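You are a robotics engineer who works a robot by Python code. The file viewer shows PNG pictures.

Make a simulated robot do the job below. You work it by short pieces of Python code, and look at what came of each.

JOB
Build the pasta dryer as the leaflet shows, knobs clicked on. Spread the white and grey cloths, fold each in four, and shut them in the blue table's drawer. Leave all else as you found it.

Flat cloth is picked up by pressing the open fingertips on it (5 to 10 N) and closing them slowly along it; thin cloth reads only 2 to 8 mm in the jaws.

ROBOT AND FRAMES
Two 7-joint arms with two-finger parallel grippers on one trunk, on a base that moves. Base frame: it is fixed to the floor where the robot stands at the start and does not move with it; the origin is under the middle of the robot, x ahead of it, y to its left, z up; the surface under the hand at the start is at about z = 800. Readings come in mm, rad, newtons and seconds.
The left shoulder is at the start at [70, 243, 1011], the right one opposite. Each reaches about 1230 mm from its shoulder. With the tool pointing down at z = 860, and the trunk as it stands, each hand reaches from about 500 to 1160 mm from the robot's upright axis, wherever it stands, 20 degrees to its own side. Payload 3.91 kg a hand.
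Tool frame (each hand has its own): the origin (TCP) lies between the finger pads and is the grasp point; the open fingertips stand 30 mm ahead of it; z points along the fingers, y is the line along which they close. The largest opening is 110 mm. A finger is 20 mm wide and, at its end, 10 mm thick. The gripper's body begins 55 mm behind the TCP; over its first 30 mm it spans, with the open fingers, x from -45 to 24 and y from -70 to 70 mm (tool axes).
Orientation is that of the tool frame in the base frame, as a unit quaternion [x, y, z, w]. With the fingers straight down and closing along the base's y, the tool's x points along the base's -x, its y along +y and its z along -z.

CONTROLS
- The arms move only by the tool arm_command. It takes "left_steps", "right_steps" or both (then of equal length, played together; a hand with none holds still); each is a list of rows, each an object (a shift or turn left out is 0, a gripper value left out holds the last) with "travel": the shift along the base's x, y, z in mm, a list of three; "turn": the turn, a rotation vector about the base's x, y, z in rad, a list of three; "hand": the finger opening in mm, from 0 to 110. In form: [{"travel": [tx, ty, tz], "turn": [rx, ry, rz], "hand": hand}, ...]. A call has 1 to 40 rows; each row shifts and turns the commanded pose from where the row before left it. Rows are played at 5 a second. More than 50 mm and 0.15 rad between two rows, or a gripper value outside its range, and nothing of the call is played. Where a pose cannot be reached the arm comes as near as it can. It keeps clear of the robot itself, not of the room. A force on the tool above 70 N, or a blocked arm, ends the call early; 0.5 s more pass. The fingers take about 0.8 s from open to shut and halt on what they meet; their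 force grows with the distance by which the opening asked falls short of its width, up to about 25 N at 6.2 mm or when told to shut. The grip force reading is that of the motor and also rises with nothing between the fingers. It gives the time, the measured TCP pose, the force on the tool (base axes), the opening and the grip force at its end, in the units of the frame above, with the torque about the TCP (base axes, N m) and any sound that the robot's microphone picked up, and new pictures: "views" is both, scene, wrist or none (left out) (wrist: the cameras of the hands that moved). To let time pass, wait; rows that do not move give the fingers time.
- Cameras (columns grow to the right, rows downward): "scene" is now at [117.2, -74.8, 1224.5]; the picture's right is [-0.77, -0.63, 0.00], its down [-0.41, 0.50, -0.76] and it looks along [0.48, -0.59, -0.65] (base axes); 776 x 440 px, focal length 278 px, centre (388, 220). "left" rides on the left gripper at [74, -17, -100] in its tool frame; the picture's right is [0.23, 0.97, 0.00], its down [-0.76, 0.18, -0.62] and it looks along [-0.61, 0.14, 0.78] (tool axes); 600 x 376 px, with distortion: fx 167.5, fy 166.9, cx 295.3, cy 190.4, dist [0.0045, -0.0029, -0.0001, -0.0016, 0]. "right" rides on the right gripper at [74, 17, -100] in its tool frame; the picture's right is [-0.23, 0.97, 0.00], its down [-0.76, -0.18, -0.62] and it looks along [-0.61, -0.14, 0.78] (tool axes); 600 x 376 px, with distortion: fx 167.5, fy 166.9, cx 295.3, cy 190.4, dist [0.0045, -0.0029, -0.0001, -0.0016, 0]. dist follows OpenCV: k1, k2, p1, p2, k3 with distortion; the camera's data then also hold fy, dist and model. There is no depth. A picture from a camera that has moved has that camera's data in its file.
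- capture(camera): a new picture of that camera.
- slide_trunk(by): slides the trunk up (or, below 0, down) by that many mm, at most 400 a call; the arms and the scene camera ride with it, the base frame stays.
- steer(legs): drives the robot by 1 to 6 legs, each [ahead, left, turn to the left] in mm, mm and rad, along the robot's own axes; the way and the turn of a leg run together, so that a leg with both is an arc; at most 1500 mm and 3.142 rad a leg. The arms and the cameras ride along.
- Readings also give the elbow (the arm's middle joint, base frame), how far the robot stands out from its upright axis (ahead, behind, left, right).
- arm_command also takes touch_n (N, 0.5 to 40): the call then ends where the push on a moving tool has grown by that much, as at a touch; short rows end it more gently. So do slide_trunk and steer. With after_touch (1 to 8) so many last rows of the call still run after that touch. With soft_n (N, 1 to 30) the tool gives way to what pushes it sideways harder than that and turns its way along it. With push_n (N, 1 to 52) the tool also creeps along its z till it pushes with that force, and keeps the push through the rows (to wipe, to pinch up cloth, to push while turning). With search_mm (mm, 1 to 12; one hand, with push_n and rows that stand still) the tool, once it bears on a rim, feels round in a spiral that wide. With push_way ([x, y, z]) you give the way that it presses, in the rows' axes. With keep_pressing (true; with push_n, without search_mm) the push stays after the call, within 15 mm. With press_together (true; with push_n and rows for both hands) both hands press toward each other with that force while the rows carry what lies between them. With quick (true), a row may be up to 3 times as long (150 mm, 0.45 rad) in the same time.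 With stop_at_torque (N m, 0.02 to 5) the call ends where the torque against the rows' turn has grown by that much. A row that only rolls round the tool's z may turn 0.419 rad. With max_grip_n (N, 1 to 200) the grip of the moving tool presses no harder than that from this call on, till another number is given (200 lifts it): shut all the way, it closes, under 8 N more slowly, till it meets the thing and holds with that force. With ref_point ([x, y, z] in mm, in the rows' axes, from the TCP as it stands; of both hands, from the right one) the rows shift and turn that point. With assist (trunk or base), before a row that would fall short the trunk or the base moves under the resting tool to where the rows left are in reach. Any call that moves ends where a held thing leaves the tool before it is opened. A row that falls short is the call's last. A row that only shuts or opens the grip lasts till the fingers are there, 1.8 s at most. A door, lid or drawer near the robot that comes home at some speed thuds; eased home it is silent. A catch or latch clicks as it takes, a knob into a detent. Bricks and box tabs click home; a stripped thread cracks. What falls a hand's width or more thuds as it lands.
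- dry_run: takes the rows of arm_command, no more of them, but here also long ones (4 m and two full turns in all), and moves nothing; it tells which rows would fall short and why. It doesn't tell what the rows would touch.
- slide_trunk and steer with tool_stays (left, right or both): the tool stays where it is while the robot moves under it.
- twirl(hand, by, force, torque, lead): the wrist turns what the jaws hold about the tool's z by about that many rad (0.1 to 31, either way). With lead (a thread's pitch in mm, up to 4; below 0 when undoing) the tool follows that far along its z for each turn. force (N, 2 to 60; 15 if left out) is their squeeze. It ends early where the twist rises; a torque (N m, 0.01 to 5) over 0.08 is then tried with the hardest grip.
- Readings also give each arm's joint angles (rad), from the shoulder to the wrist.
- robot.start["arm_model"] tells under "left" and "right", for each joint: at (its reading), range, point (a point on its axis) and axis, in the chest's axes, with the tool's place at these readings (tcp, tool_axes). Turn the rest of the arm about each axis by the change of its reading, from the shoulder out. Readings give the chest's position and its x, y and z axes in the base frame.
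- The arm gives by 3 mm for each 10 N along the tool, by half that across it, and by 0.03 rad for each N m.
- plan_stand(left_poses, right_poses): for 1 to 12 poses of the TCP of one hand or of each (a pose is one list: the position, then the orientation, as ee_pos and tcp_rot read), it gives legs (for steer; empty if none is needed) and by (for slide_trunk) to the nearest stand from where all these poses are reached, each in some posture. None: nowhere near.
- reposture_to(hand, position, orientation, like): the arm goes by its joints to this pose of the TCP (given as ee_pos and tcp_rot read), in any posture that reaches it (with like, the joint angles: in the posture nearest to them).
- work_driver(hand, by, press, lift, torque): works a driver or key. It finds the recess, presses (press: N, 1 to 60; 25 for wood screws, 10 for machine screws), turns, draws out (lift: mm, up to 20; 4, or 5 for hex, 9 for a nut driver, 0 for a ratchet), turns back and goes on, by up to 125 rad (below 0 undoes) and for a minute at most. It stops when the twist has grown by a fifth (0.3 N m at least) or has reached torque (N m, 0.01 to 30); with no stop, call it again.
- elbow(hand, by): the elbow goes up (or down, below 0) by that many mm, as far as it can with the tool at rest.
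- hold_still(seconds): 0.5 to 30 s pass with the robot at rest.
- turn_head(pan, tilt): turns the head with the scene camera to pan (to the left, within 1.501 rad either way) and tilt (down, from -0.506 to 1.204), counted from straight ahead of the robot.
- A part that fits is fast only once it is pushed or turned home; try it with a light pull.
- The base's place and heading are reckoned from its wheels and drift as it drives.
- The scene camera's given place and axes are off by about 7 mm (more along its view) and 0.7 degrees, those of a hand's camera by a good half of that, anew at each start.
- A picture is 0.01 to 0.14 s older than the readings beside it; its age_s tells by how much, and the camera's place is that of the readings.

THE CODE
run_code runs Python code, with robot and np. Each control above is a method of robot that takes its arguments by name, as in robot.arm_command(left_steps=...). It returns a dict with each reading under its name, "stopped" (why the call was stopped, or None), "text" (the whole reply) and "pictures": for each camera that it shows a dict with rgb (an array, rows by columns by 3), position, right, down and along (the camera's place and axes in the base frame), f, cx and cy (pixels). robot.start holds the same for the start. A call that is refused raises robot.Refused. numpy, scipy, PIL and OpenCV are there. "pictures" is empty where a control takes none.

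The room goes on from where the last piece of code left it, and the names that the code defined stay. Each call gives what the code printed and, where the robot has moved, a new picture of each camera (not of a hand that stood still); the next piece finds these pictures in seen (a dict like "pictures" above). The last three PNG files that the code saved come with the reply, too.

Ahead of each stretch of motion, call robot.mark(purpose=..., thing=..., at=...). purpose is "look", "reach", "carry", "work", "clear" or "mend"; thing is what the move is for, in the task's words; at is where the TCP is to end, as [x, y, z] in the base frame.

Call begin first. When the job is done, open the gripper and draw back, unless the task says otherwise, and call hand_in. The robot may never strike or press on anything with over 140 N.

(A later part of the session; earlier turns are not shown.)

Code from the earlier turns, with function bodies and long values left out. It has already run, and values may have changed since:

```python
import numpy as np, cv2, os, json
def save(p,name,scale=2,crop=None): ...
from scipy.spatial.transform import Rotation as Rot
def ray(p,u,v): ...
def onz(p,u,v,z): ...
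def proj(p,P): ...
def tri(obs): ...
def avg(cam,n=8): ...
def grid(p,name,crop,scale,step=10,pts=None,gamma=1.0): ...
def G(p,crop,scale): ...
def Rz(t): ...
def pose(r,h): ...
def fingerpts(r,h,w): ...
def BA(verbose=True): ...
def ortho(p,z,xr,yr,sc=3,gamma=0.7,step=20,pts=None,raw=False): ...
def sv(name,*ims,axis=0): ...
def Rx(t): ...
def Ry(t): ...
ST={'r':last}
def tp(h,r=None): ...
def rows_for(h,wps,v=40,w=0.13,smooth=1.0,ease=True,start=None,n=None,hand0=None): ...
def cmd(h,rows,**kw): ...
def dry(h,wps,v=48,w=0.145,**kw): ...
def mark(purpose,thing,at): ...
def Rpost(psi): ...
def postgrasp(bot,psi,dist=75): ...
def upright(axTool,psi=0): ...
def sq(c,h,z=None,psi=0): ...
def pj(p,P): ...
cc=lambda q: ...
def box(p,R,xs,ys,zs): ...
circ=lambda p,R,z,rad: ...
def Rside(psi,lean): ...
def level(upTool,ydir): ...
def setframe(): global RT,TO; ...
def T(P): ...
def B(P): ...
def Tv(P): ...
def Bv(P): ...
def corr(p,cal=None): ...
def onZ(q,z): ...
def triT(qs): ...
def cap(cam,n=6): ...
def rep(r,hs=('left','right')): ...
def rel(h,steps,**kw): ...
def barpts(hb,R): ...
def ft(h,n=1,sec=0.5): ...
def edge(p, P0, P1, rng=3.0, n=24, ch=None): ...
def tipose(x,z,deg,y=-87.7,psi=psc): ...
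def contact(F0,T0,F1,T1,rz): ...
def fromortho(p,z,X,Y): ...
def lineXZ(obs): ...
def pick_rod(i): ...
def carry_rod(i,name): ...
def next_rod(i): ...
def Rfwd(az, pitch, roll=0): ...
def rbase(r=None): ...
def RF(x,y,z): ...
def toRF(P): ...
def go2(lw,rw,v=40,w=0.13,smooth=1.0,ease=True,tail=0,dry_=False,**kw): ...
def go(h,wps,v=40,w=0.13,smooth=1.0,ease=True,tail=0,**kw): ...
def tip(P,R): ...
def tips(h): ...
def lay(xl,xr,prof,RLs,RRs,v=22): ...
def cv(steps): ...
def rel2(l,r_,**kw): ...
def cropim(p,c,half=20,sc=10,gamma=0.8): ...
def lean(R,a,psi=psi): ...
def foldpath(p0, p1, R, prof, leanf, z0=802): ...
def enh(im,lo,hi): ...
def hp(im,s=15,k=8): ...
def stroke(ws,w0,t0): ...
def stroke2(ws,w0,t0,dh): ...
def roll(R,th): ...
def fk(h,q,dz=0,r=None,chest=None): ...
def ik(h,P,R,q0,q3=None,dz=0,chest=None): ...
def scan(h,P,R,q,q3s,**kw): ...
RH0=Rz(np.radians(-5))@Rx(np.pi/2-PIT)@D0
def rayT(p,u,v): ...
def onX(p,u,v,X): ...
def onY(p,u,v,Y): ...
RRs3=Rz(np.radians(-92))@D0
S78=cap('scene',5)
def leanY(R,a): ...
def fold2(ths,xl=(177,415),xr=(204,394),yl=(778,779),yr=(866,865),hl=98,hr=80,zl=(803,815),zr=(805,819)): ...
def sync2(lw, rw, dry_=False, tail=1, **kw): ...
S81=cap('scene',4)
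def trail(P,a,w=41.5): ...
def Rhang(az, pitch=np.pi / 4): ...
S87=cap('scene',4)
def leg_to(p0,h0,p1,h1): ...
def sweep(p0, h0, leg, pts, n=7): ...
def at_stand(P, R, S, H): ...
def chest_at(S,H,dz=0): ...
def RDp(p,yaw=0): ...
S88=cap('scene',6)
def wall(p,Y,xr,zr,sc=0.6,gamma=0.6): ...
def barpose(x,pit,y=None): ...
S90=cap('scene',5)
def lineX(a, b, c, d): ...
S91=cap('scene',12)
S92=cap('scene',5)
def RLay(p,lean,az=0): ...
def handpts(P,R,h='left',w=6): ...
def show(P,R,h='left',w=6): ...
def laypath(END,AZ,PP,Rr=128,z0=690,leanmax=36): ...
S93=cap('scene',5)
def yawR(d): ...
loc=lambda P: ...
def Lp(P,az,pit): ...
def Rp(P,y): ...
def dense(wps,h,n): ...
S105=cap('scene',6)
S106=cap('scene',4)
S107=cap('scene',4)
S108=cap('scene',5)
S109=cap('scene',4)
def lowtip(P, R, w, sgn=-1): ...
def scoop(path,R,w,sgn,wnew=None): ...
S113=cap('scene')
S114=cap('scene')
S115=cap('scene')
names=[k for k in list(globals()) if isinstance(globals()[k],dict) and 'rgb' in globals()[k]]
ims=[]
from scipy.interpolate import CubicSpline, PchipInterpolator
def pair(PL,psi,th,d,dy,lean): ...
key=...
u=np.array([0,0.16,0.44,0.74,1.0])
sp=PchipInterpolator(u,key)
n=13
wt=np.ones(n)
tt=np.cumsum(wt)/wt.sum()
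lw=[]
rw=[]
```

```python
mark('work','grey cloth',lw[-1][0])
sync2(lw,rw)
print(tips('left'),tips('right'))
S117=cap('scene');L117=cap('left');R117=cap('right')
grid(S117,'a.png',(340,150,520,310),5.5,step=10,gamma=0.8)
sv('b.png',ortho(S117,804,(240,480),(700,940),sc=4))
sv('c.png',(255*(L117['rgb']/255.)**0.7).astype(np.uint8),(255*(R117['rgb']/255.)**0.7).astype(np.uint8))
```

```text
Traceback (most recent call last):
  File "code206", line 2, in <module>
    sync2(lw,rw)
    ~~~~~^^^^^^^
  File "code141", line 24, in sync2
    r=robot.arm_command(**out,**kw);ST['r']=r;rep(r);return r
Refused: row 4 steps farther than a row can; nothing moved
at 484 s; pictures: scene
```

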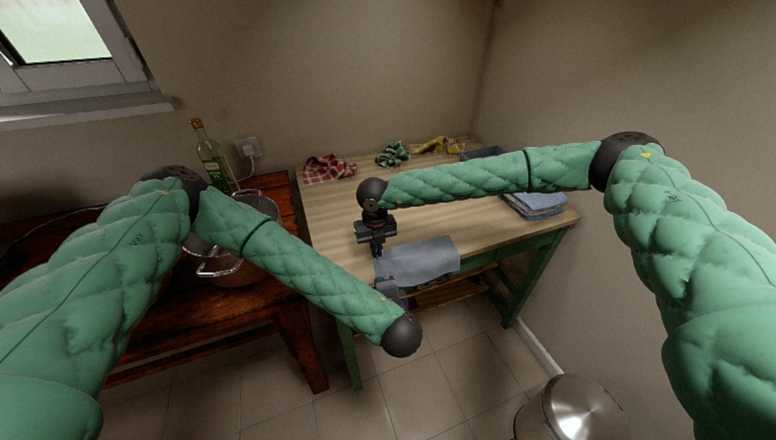

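```python
def pairpath(key,u,n,ease=(0.6,0.5)):
    sp=PchipInterpolator(u,np.array(key,float));wt=np.ones(n);wt[0],wt[-1]=ease;tt=np.cumsum(wt)/wt.sum()
    lw=[];rw=[]
    for k in sp(tt):
        a,b=pair(k[:3],np.radians(k[3]),np.radians(k[4]),k[5],k[6],k[7]);lw.append(a);rw.append(b)
    return lw,rw
def maxstep(h,w):
    p,R=tp(h);m=[0,0]
    for a in w:
        m[0]=max(m[0],np.linalg.norm(a[0]-p));m[1]=max(m[1],Rot.from_matrix(a[1]@R.T).magnitude());p,R=a[0],a[1]
    return round(m[0],1),round(m[1],3)
lw,rw=pairpath(key,u,15)
ms=maxstep('left',lw),maxstep('right',rw);print(ms)
assert ms[0][1]<0.149
mark('work','grey cloth',lw[-1][0])
sync2(lw,rw)
print(tips('left'),tips('right'))
S117=cap('scene');L117=cap('left');R117=cap('right')
grid(S117,'a.png',(340,150,520,310),5.5,step=10,gamma=0.8)
sv('b.png',ortho(S117,804,(240,480),(700,940),sc=4))
sv('c.png',(255*(L117['rgb']/255.)**0.7).astype(np.uint8),(255*(R117['rgb']/255.)**0.7).astype(np.uint8))
```

```text
((np.float64(21.7), 0.141), (np.float64(22.8), 0.044))
left T [ 307.5  820.6 1020.2] z [0.415, 0.807, -0.421] y [0.91, -0.37, 0.187] F [-0.   0.9  0. ] Tq [-0.03, 0.01, -0.05] w 3.8 gf 7.9 elb [-103.  787. 1462.] q [2.11, 0.06, -2.27, 2.15, 0.51, -1.28, -0.6]
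right T [ 359.3  921.9 1021.9] z [-0.131, 0.057, -0.99] y [0.904, -0.403, -0.143] F [-0.7 -0.6  0.2] Tq [0.04, -0.12, 0.02] w 2.0 gf 25.0 elb [ 697.  514. 1238.] q [1.66, 0.78, -1.66, 1.79, -1.48, 1.4, 1.18]
t 487.3 stopped None []
[ 319.9  844.8 1007.6] [355.4 923.6 992.2]
at 488 s; pictures: scene, right, left, a.png, b.png, c.png
```

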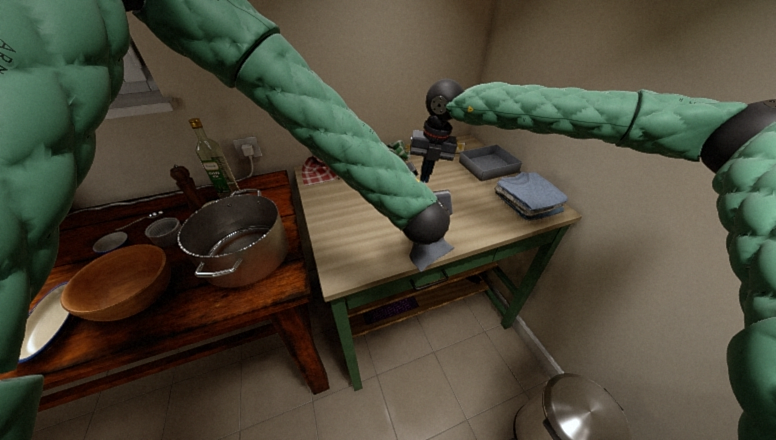

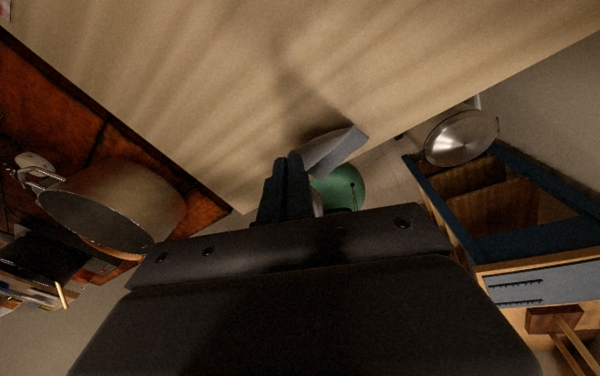

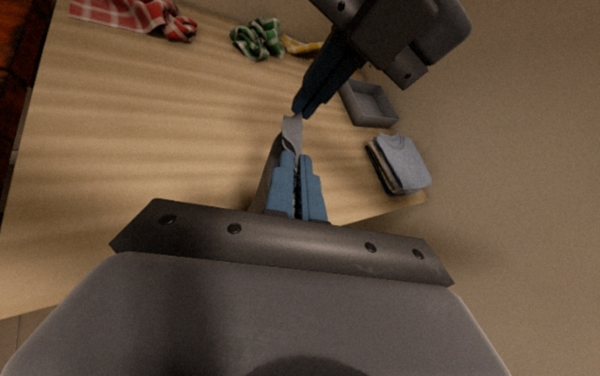

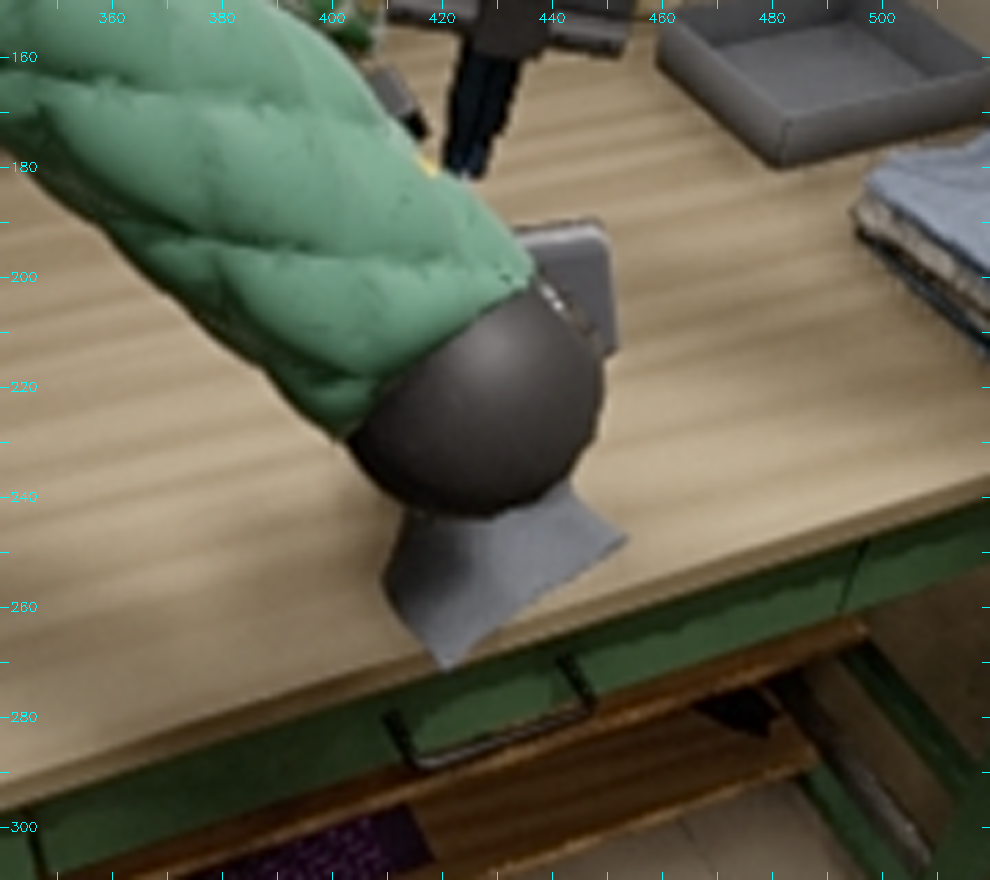

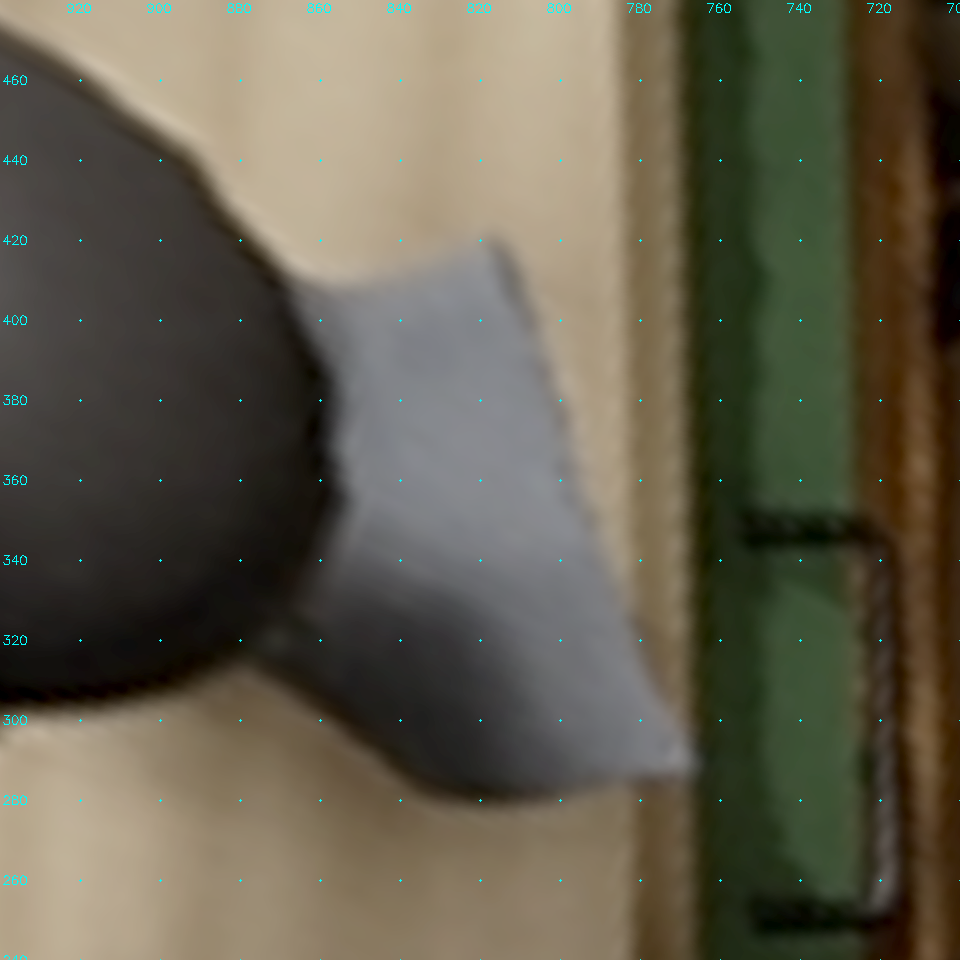

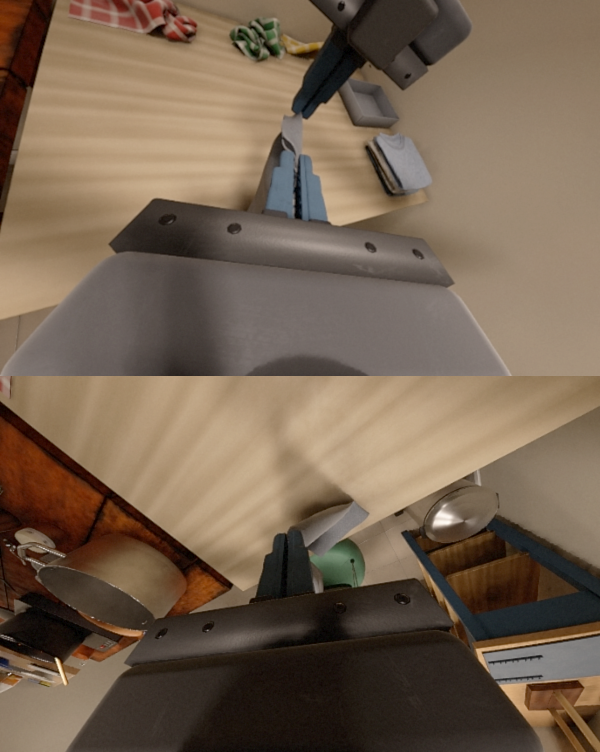

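```python
grid(L117,'a.png',(250,70,340,200),8,step=10,gamma=0.7)
grid(R117,'b.png',(260,100,390,220),8,step=10,gamma=0.6)
```

```text
at 488 s; pictures: a.png, b.png
```

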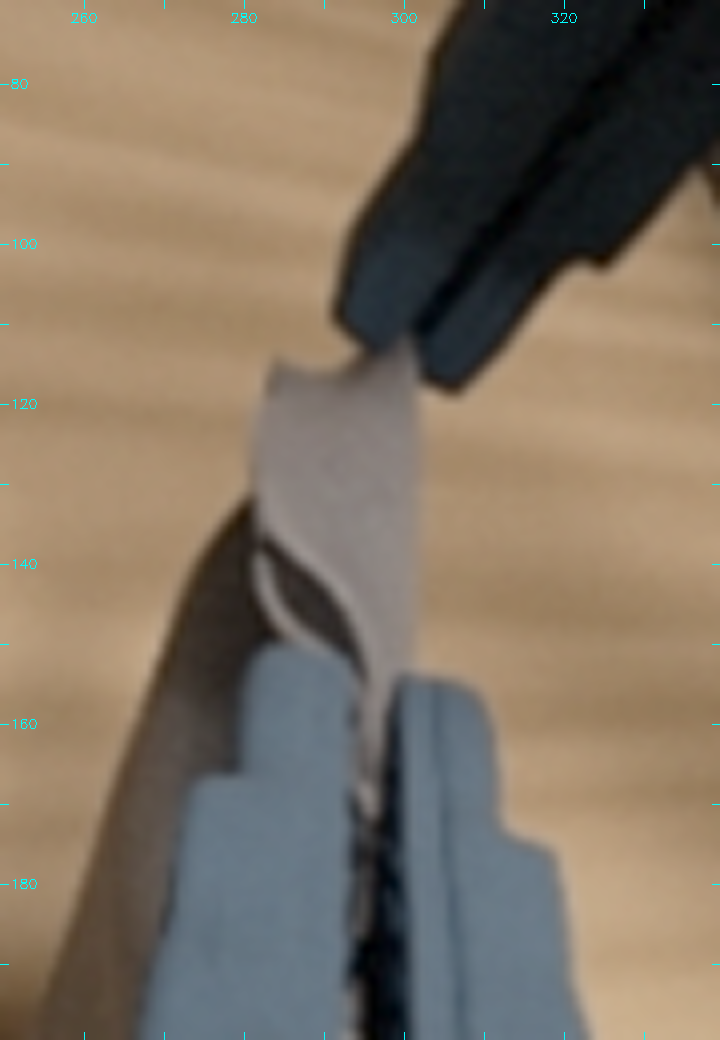

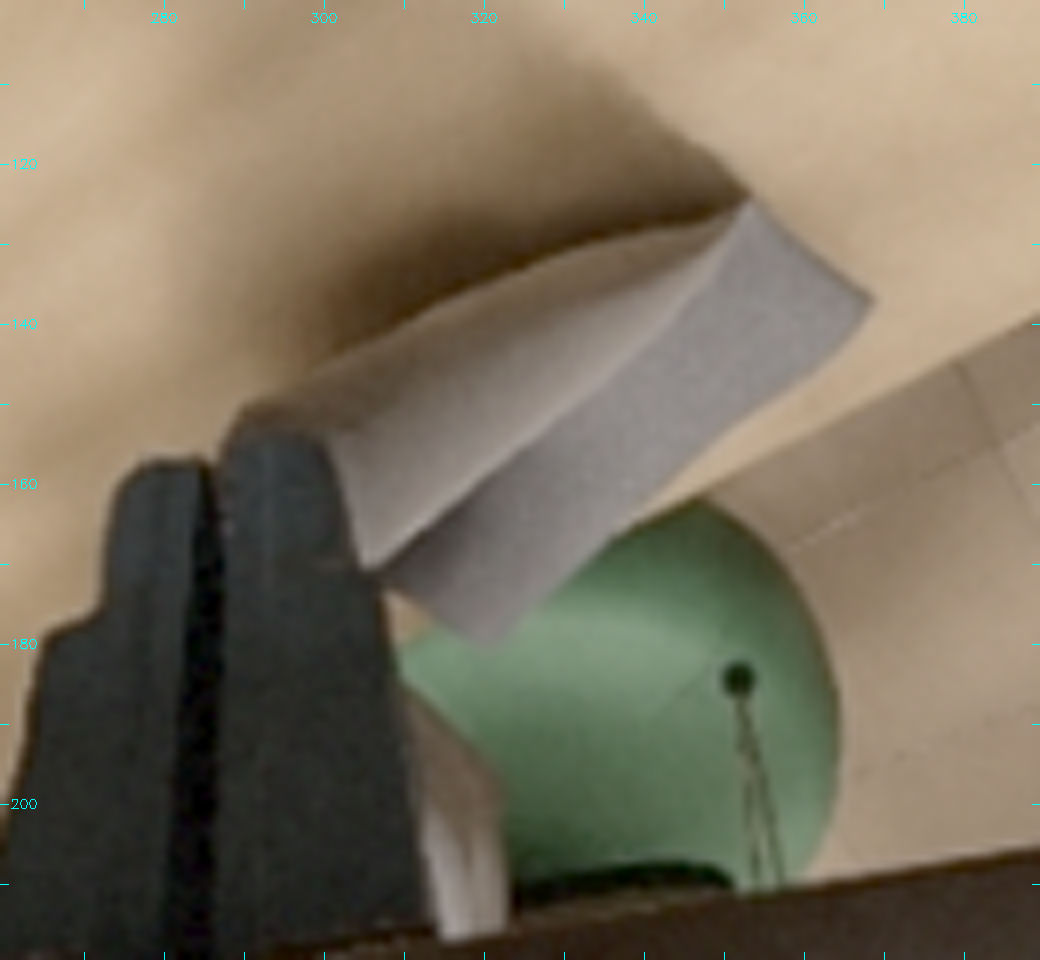

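```python
key=[[319.9,844.8,1007.6,-22,78,15.5,85.5,0.15],
 [338,828,1052,-18,85,8,84.5,0.15],
 [392,802,1077,-14,90,4,84,0.15],
 [458,780,1079,-12,90,3,84,0.15]]
lw,rw=pairpath(key,[0,0.3,0.62,1],12,(0.6,0.4))
print(maxstep('left',lw),maxstep('right',rw))
mark('mend','grey cloth',lw[-1][0])
sync2(lw,rw,tail=3)
print(tips('left'),tips('right'))
S118=cap('scene');L118=cap('left');R118=cap('right')
grid(S118,'a.png',(380,130,560,310),5.5,step=10,gamma=0.8)
grid(L118,'b.png',(230,70,360,220),6,step=10,gamma=0.7)
grid(R118,'c.png',(230,90,390,230),6,step=10,gamma=0.6)
```

```text
(np.float64(21.0), 0.036) (np.float64(19.2), 0.022)
left T [ 450.7  753.4 1091.7] z [0.259, 0.867, -0.424] y [0.958, -0.288, -0.003] F [0.2 0.7 0.2] Tq [-0.03, 0.01, -0.02] w 3.8 gf 8.2 elb [  24.  719. 1486.] q [2.17, -0.19, -2.06, 1.91, 0.91, -1.41, -0.87]
right T [ 481.3  861.3 1105.3] z [-0.154, 0.027, -0.988] y [0.958, -0.242, -0.156] F [-0.5 -0.6 -0.1] Tq [0.06, -0.1, -0.01] w 1.8 gf 25.2 elb [ 751.  414. 1257.] q [1.73, 0.98, -1.59, 1.83, -1.36, 1.54, 0.84]
t 490.8 stopped None []
[ 458.5  779.4 1079. ] [ 476.7  862.1 1075.7]
at 492 s; pictures: scene, right, left, a.png, b.png, c.png
```

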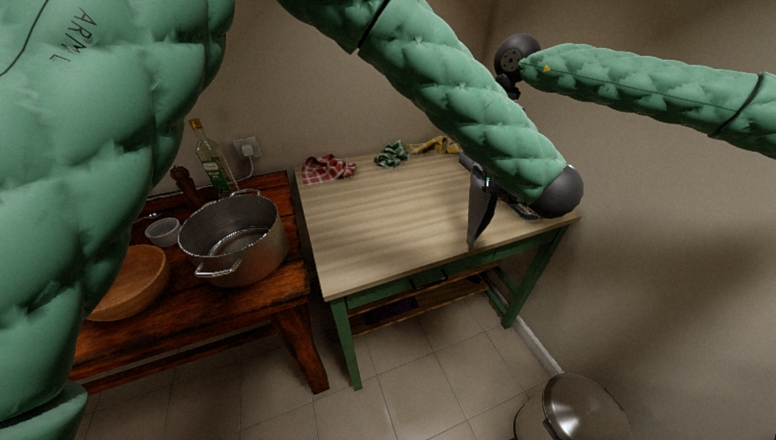

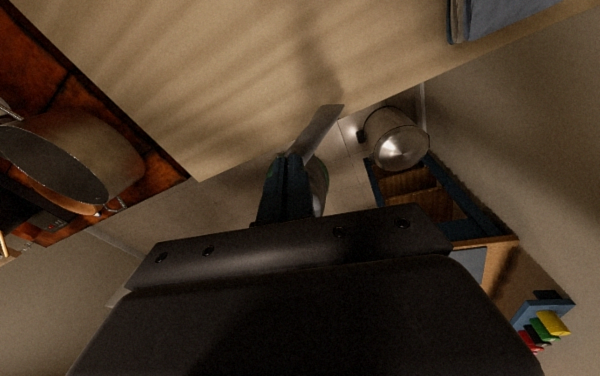

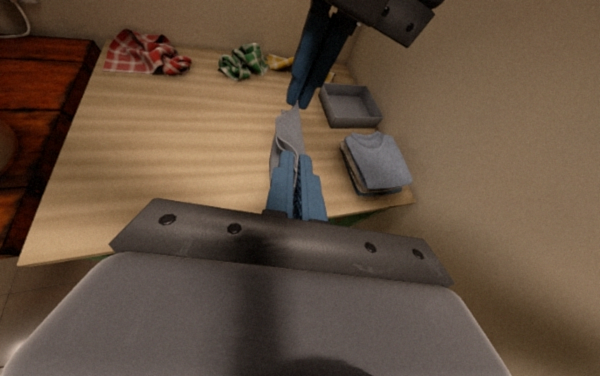

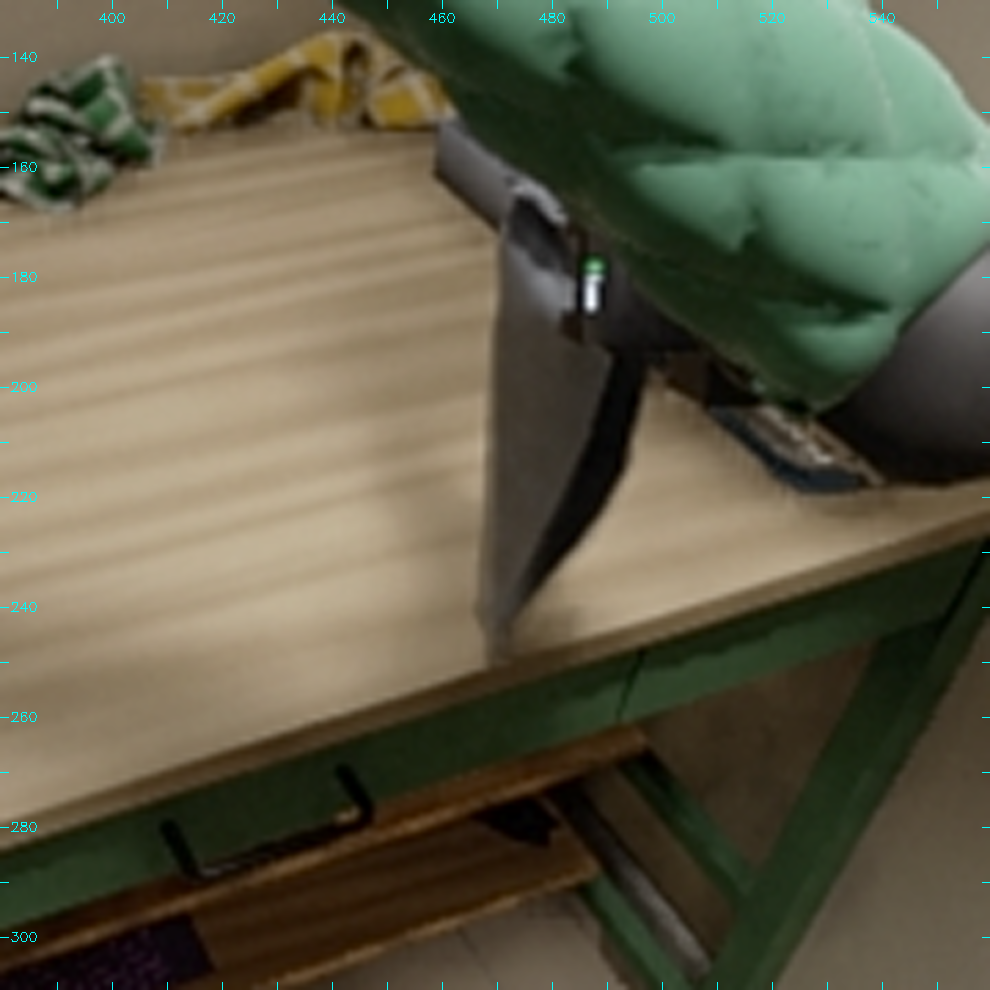

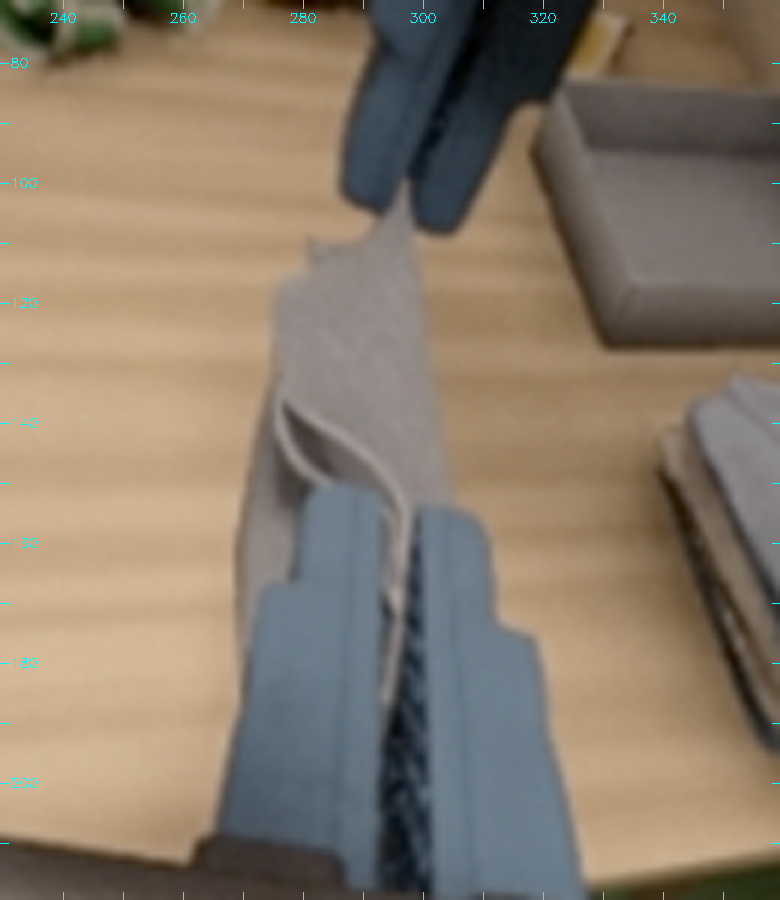

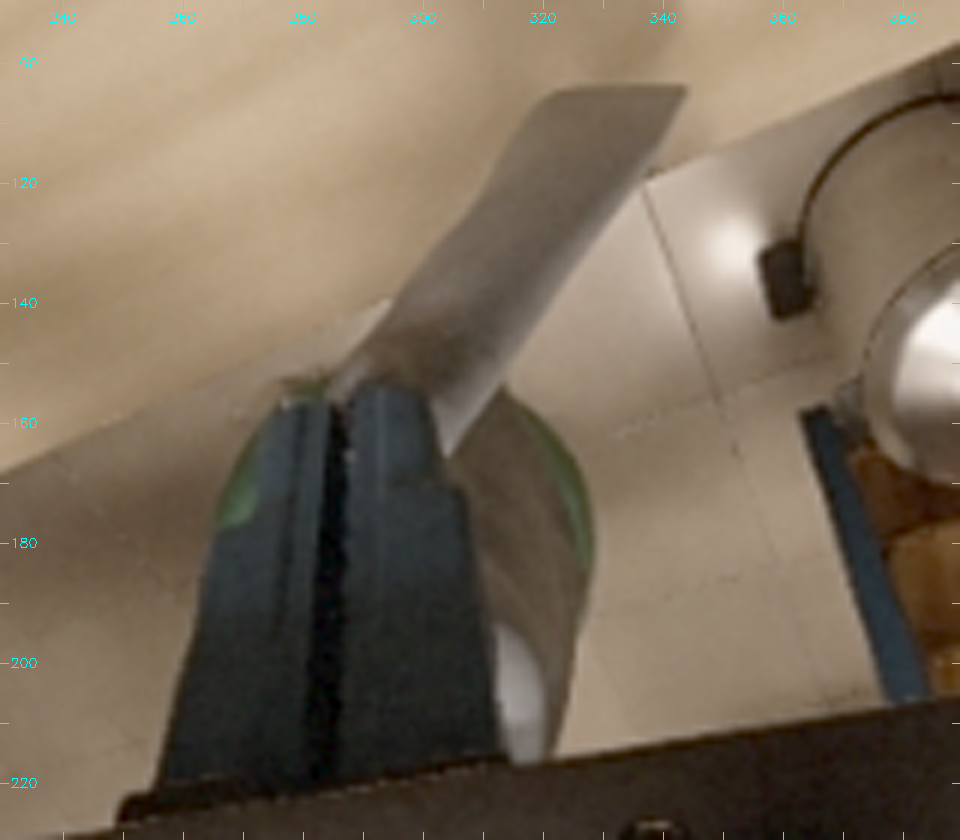

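```python
print(T(corr(S118)['position']),T(corr(R118)['position']))
E=np.array([[451,746,820],[480,880,820],[451,746,1070],[451,746,950],[480,880,950],[430,746,830],[480,740,830]])
print(np.round(pj(S118,E),1));print(np.round(pj(R118,E),1))
for a in ((471,249),(467,243),(494,213),(474,243)):
    print('S',a,[onZ((S118,*a),z).round().tolist() for z in (803,830,870,910)])
for a in ((343.5,104),(322,104.5),(305,165),(313,154),(326,180)):
    print('R',a,[onZ((R118,*a),z).round().tolist() for z in (803,830,870,910)])
grid(S118,'a.png',(450,170,520,260),11,step=5,gamma=0.45)
grid(R118,'b.png',(265,90,355,225),7.5,step=5,gamma=0.6)
```

```text
[  50.7  337.1 1423.9] [ 533.6  922.1 1199.8]
[[476.  257.4]
 [460.5 225. ]
 [497.9 183.7]
 [486.1 223.4]
 [467.6 191.9]
 [470.2 257. ]
 [486.8 253.9]]
[[320.  149.1]
 [308.6  85.7]
 [313.8 236.4]
 [317.7 181.5]
 [300.6 103.4]
 [311.9 154. ]
 [332.4 148.8]]
S (471, 249) [[467.0, 791.0, 803.0], [449.0, 771.0, 830.0], [422.0, 742.0, 870.0], [395.0, 713.0, 910.0]]
S (467, 243) [[469.0, 817.0, 803.0], [451.0, 796.0, 830.0], [424.0, 765.0, 870.0], [397.0, 734.0, 910.0]]
S (494, 213) [[632.0, 909.0, 803.0], [606.0, 884.0, 830.0], [569.0, 847.0, 870.0], [532.0, 810.0, 910.0]]
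S (474, 243) [[489.0, 810.0, 803.0], [470.0, 789.0, 830.0], [442.0, 759.0, 870.0], [413.0, 728.0, 910.0]]
R (343.5, 104) [[531.0, 816.0, 803.0], [531.0, 823.0, 830.0], [531.0, 834.0, 870.0], [531.0, 845.0, 910.0]]
R (322, 104.5) [[489.0, 834.0, 803.0], [492.0, 840.0, 830.0], [497.0, 849.0, 870.0], [501.0, 858.0, 910.0]]
R (305, 165) [[391.0, 709.0, 803.0], [401.0, 723.0, 830.0], [415.0, 745.0, 870.0], [430.0, 766.0, 910.0]]
R (313, 154) [[425.0, 732.0, 803.0], [433.0, 745.0, 830.0], [443.0, 764.0, 870.0], [454.0, 783.0, 910.0]]
R (326, 180) [[427.0, 639.0, 803.0], [434.0, 659.0, 830.0], [445.0, 687.0, 870.0], [456.0, 716.0, 910.0]]
at 492 s; pictures: a.png, b.png
```

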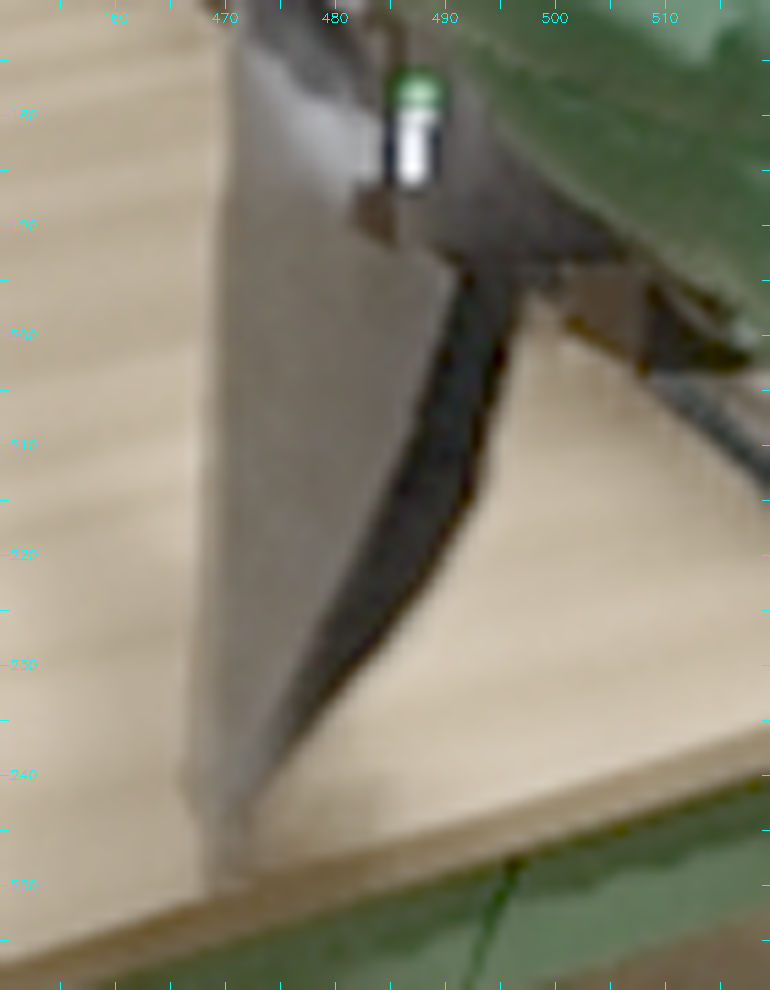

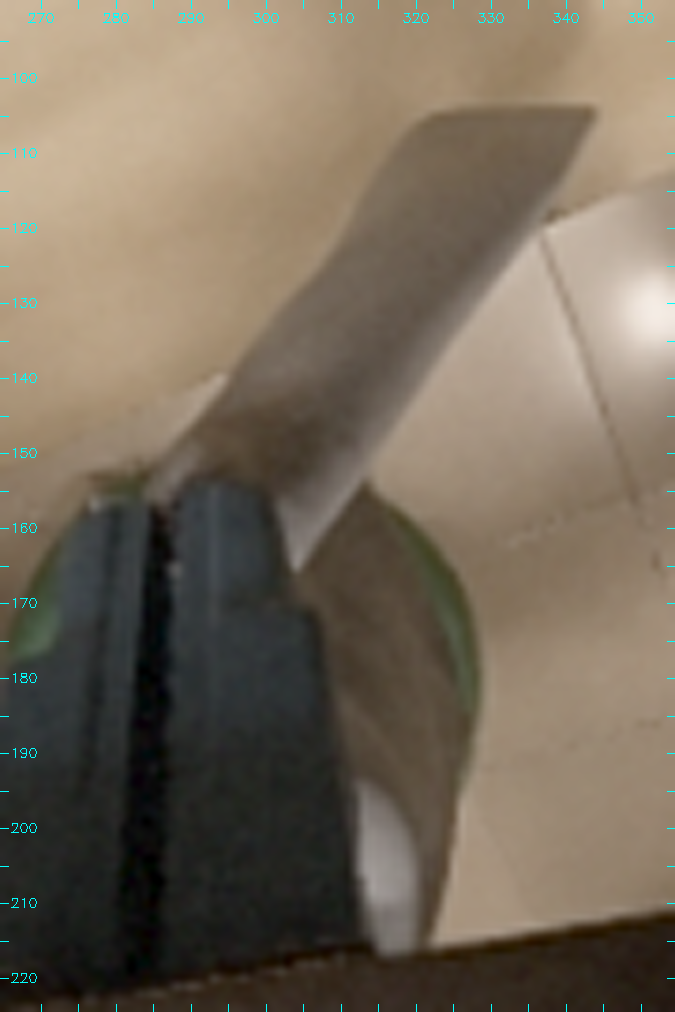

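```python
S119=cap('scene',8);L119=cap('left');R119=cap('right',8)
E=np.array([[531,816,803],[531,823,830],[531,834,870],[531,845,910],[531,856,950]])
grid(S119,'a.png',(450,170,520,260),11,step=5,gamma=0.45,pts=pj(S119,E))
grid(R119,'b.png',(265,80,365,225),7,step=5,gamma=0.6)
sv('c.png',(255*(L119['rgb']/255.)**0.7).astype(np.uint8),(255*(R119['rgb']/255.)**0.7).astype(np.uint8))
```

```text
at 492 s; pictures: a.png, b.png, c.png
```

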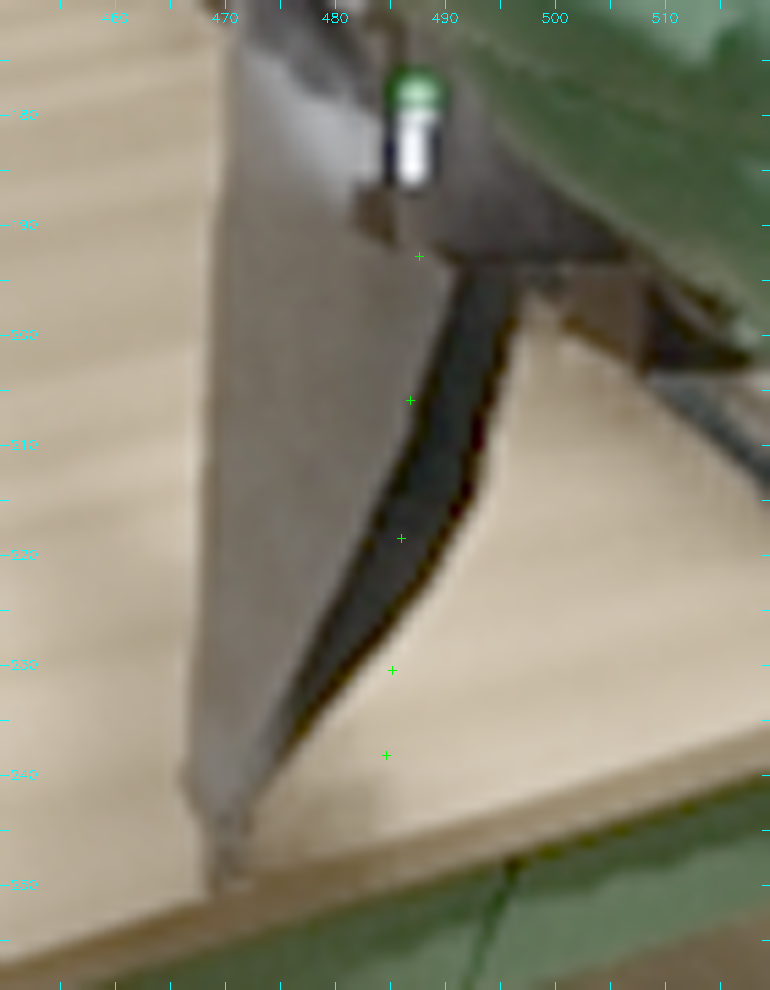

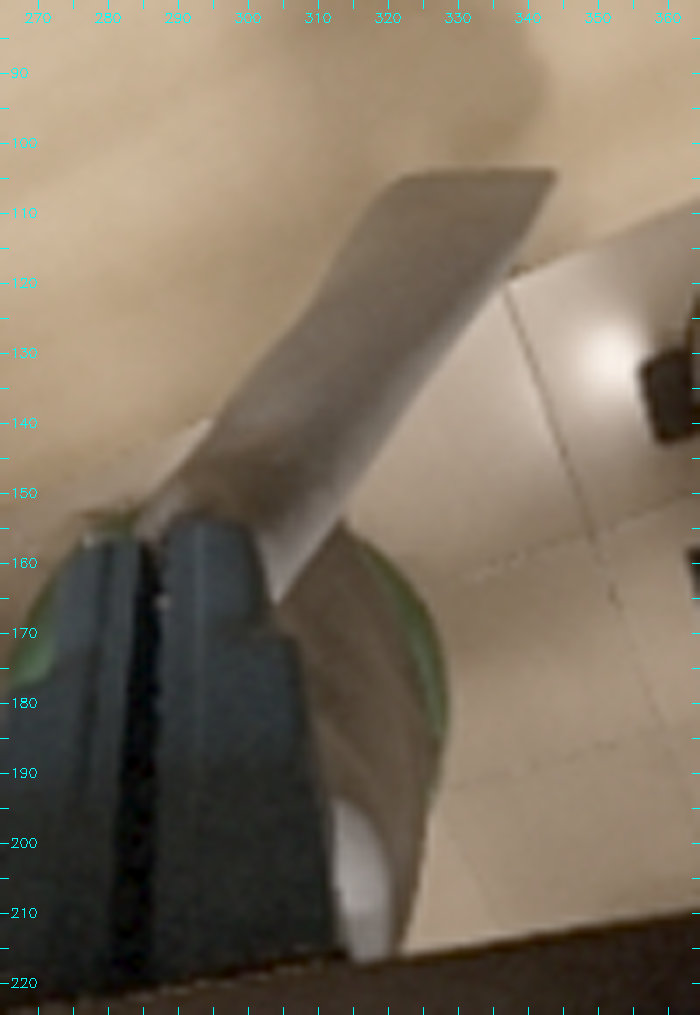

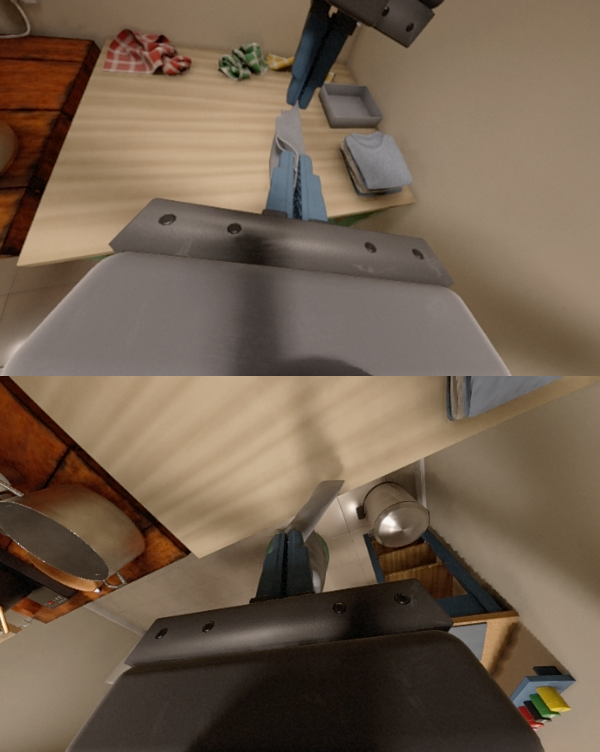

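```python
rep(ST['r'])
def pair(PL,psi,th,d,dy,lean,pit=25.):
    M=Rz(psi);Rp=Rz(np.radians(-5))@Rx(np.radians(25-pit))@Rz(np.radians(5))
    Rl=M@Rp@roll(RH0,th);Rr=M@leanY(RRs3,lean)
    PR=np.array(PL,float)+M@np.array([d*np.cos(th),dy,-d*np.sin(th)])
    return (tip(PL,Rl),Rl),(tip(PR,Rr),Rr)
def pairpath(key,u,n,ease=(0.6,0.5)):
    sp=PchipInterpolator(u,np.array(key,float));wt=np.ones(n);wt[0],wt[-1]=ease;tt=np.cumsum(wt)/wt.sum()
    lw=[];rw=[]
    for k in sp(tt):
        a,b=pair(k[:3],np.radians(k[3]),np.radians(k[4]),k[5],k[6],k[7],k[8]);lw.append(a);rw.append(b)
    return lw,rw
key=[[458.5,779.4,1079,-12,90,3.3,84.5,0.15,25],
 [448,782,1072,-12,90,8,88,0.15,13],
 [420,787,1052,-12,88,10,89,0.15,9],
 [362,799,1026,-12,85,10,89,0.15,9],
 [308,811,972,-12,85,10,89,0.2,10],
 [260,821,920,-12,85,10,89,0.25,12]]
lw,rw=pairpath(key,[0,0.14,0.3,0.54,0.78,1],22,(0.6,0.4))
print(maxstep('left',lw),maxstep('right',rw))
for a,b in list(zip(lw,rw))[::3]: print((a[0]+30*a[1][:,2]).round(),a[1][:,2].round(2),(b[0]+30*b[1][:,2]).round())
sync2(lw,rw,dry_=True)
```

```text
left T [ 450.7  753.4 1091.7] z [0.259, 0.867, -0.424] y [0.958, -0.288, -0.003] F [0.2 0.7 0.2] Tq [-0.03, 0.01, -0.02] w 3.8 gf 8.2 elb [  24.  719. 1486.] q [2.17, -0.19, -2.06, 1.91, 0.91, -1.41, -0.87]
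right T [ 481.3  861.3 1105.3] z [-0.154, 0.027, -0.988] y [0.958, -0.242, -0.156] F [-0.5 -0.6 -0.1] Tq [0.06, -0.1, -0.01] w 1.8 gf 25.2 elb [ 751.  414. 1257.] q [1.73, 0.98, -1.59, 1.83, -1.36, 1.54, 0.84]
t 490.8 stopped None []
(np.float64(16.0), 0.082) (np.float64(15.9), 0.013)
[ 457.  780. 1078.] [ 0.3  0.9 -0.4] [ 475.  863. 1074.]
[ 444.  783. 1069.] [ 0.3  0.9 -0.2] [ 462.  869. 1061.]
[ 417.  788. 1050.] [ 0.3  0.9 -0.2] [ 436.  875. 1040.]
[ 382.  795. 1036.] [ 0.3  0.9 -0.2] [ 402.  882. 1026.]
[ 348.  802. 1015.] [ 0.3  0.9 -0.2] [ 368.  889. 1005.]
[316. 809. 981.] [ 0.3  0.9 -0.2] [336. 896. 971.]
[285. 816. 947.] [ 0.3  0.9 -0.2] [304. 903. 937.]
[260. 821. 920.] [ 0.3  0.9 -0.2] [279. 908. 910.]
every row is in reach
at 492 s; pictures: scene
```

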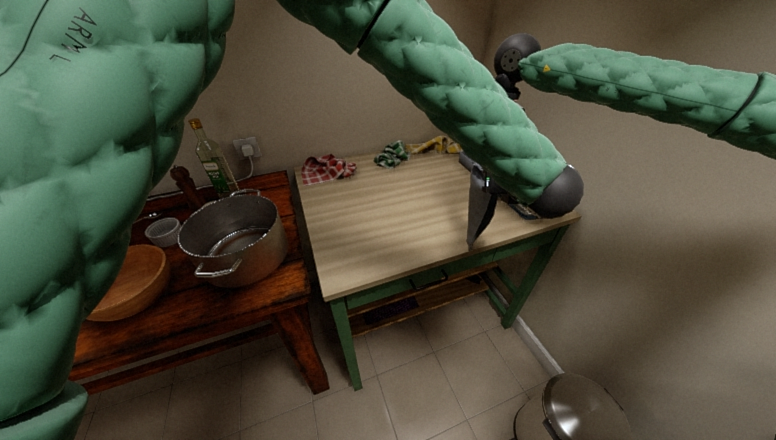

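```python
mark('work','grey cloth',lw[-1][0])
sync2(lw[:14],rw[:14],tail=1)
print(tips('left'),tips('right'))
S120=cap('scene');L120=cap('left');R120=cap('right')
grid(S120,'a.png',(370,150,520,300),6.5,step=10,gamma=0.7)
sv('b.png',ortho(S120,804,(300,520),(700,940),sc=2.8),ortho(R120,804,(300,520),(700,940),sc=2.8),axis=1)
grid(L120,'c.png',(230,70,380,220),6,step=10,gamma=0.7)
```

```text
left T [ 328.5  775.7 1009.2] z [0.291, 0.944, -0.157] y [0.956, -0.281, 0.082] F [-0.   0.6 -0.2] Tq [0.02, -0.01, -0.04] w 3.8 gf 8.7 elb [ -14.  782. 1410.] q [2.0, -0.1, -2.26, 2.12, 0.47, -1.74, -0.59]
right T [ 361.1  890.4 1023.4] z [-0.156, 0.035, -0.987] y [0.959, -0.235, -0.16] F [-0.2 -0.1  0. ] Tq [0.01, -0.07, 0.01] w 1.8 gf 24.9 elb [ 710.  494. 1233.] q [1.64, 0.82, -1.64, 1.86, -1.45, 1.4, 1.02]
t 496.4 stopped None []
[ 337.2  804.  1004.5] [356.4 891.5 993.8]
at 496 s; pictures: scene, right, left, a.png, b.png, c.png
```

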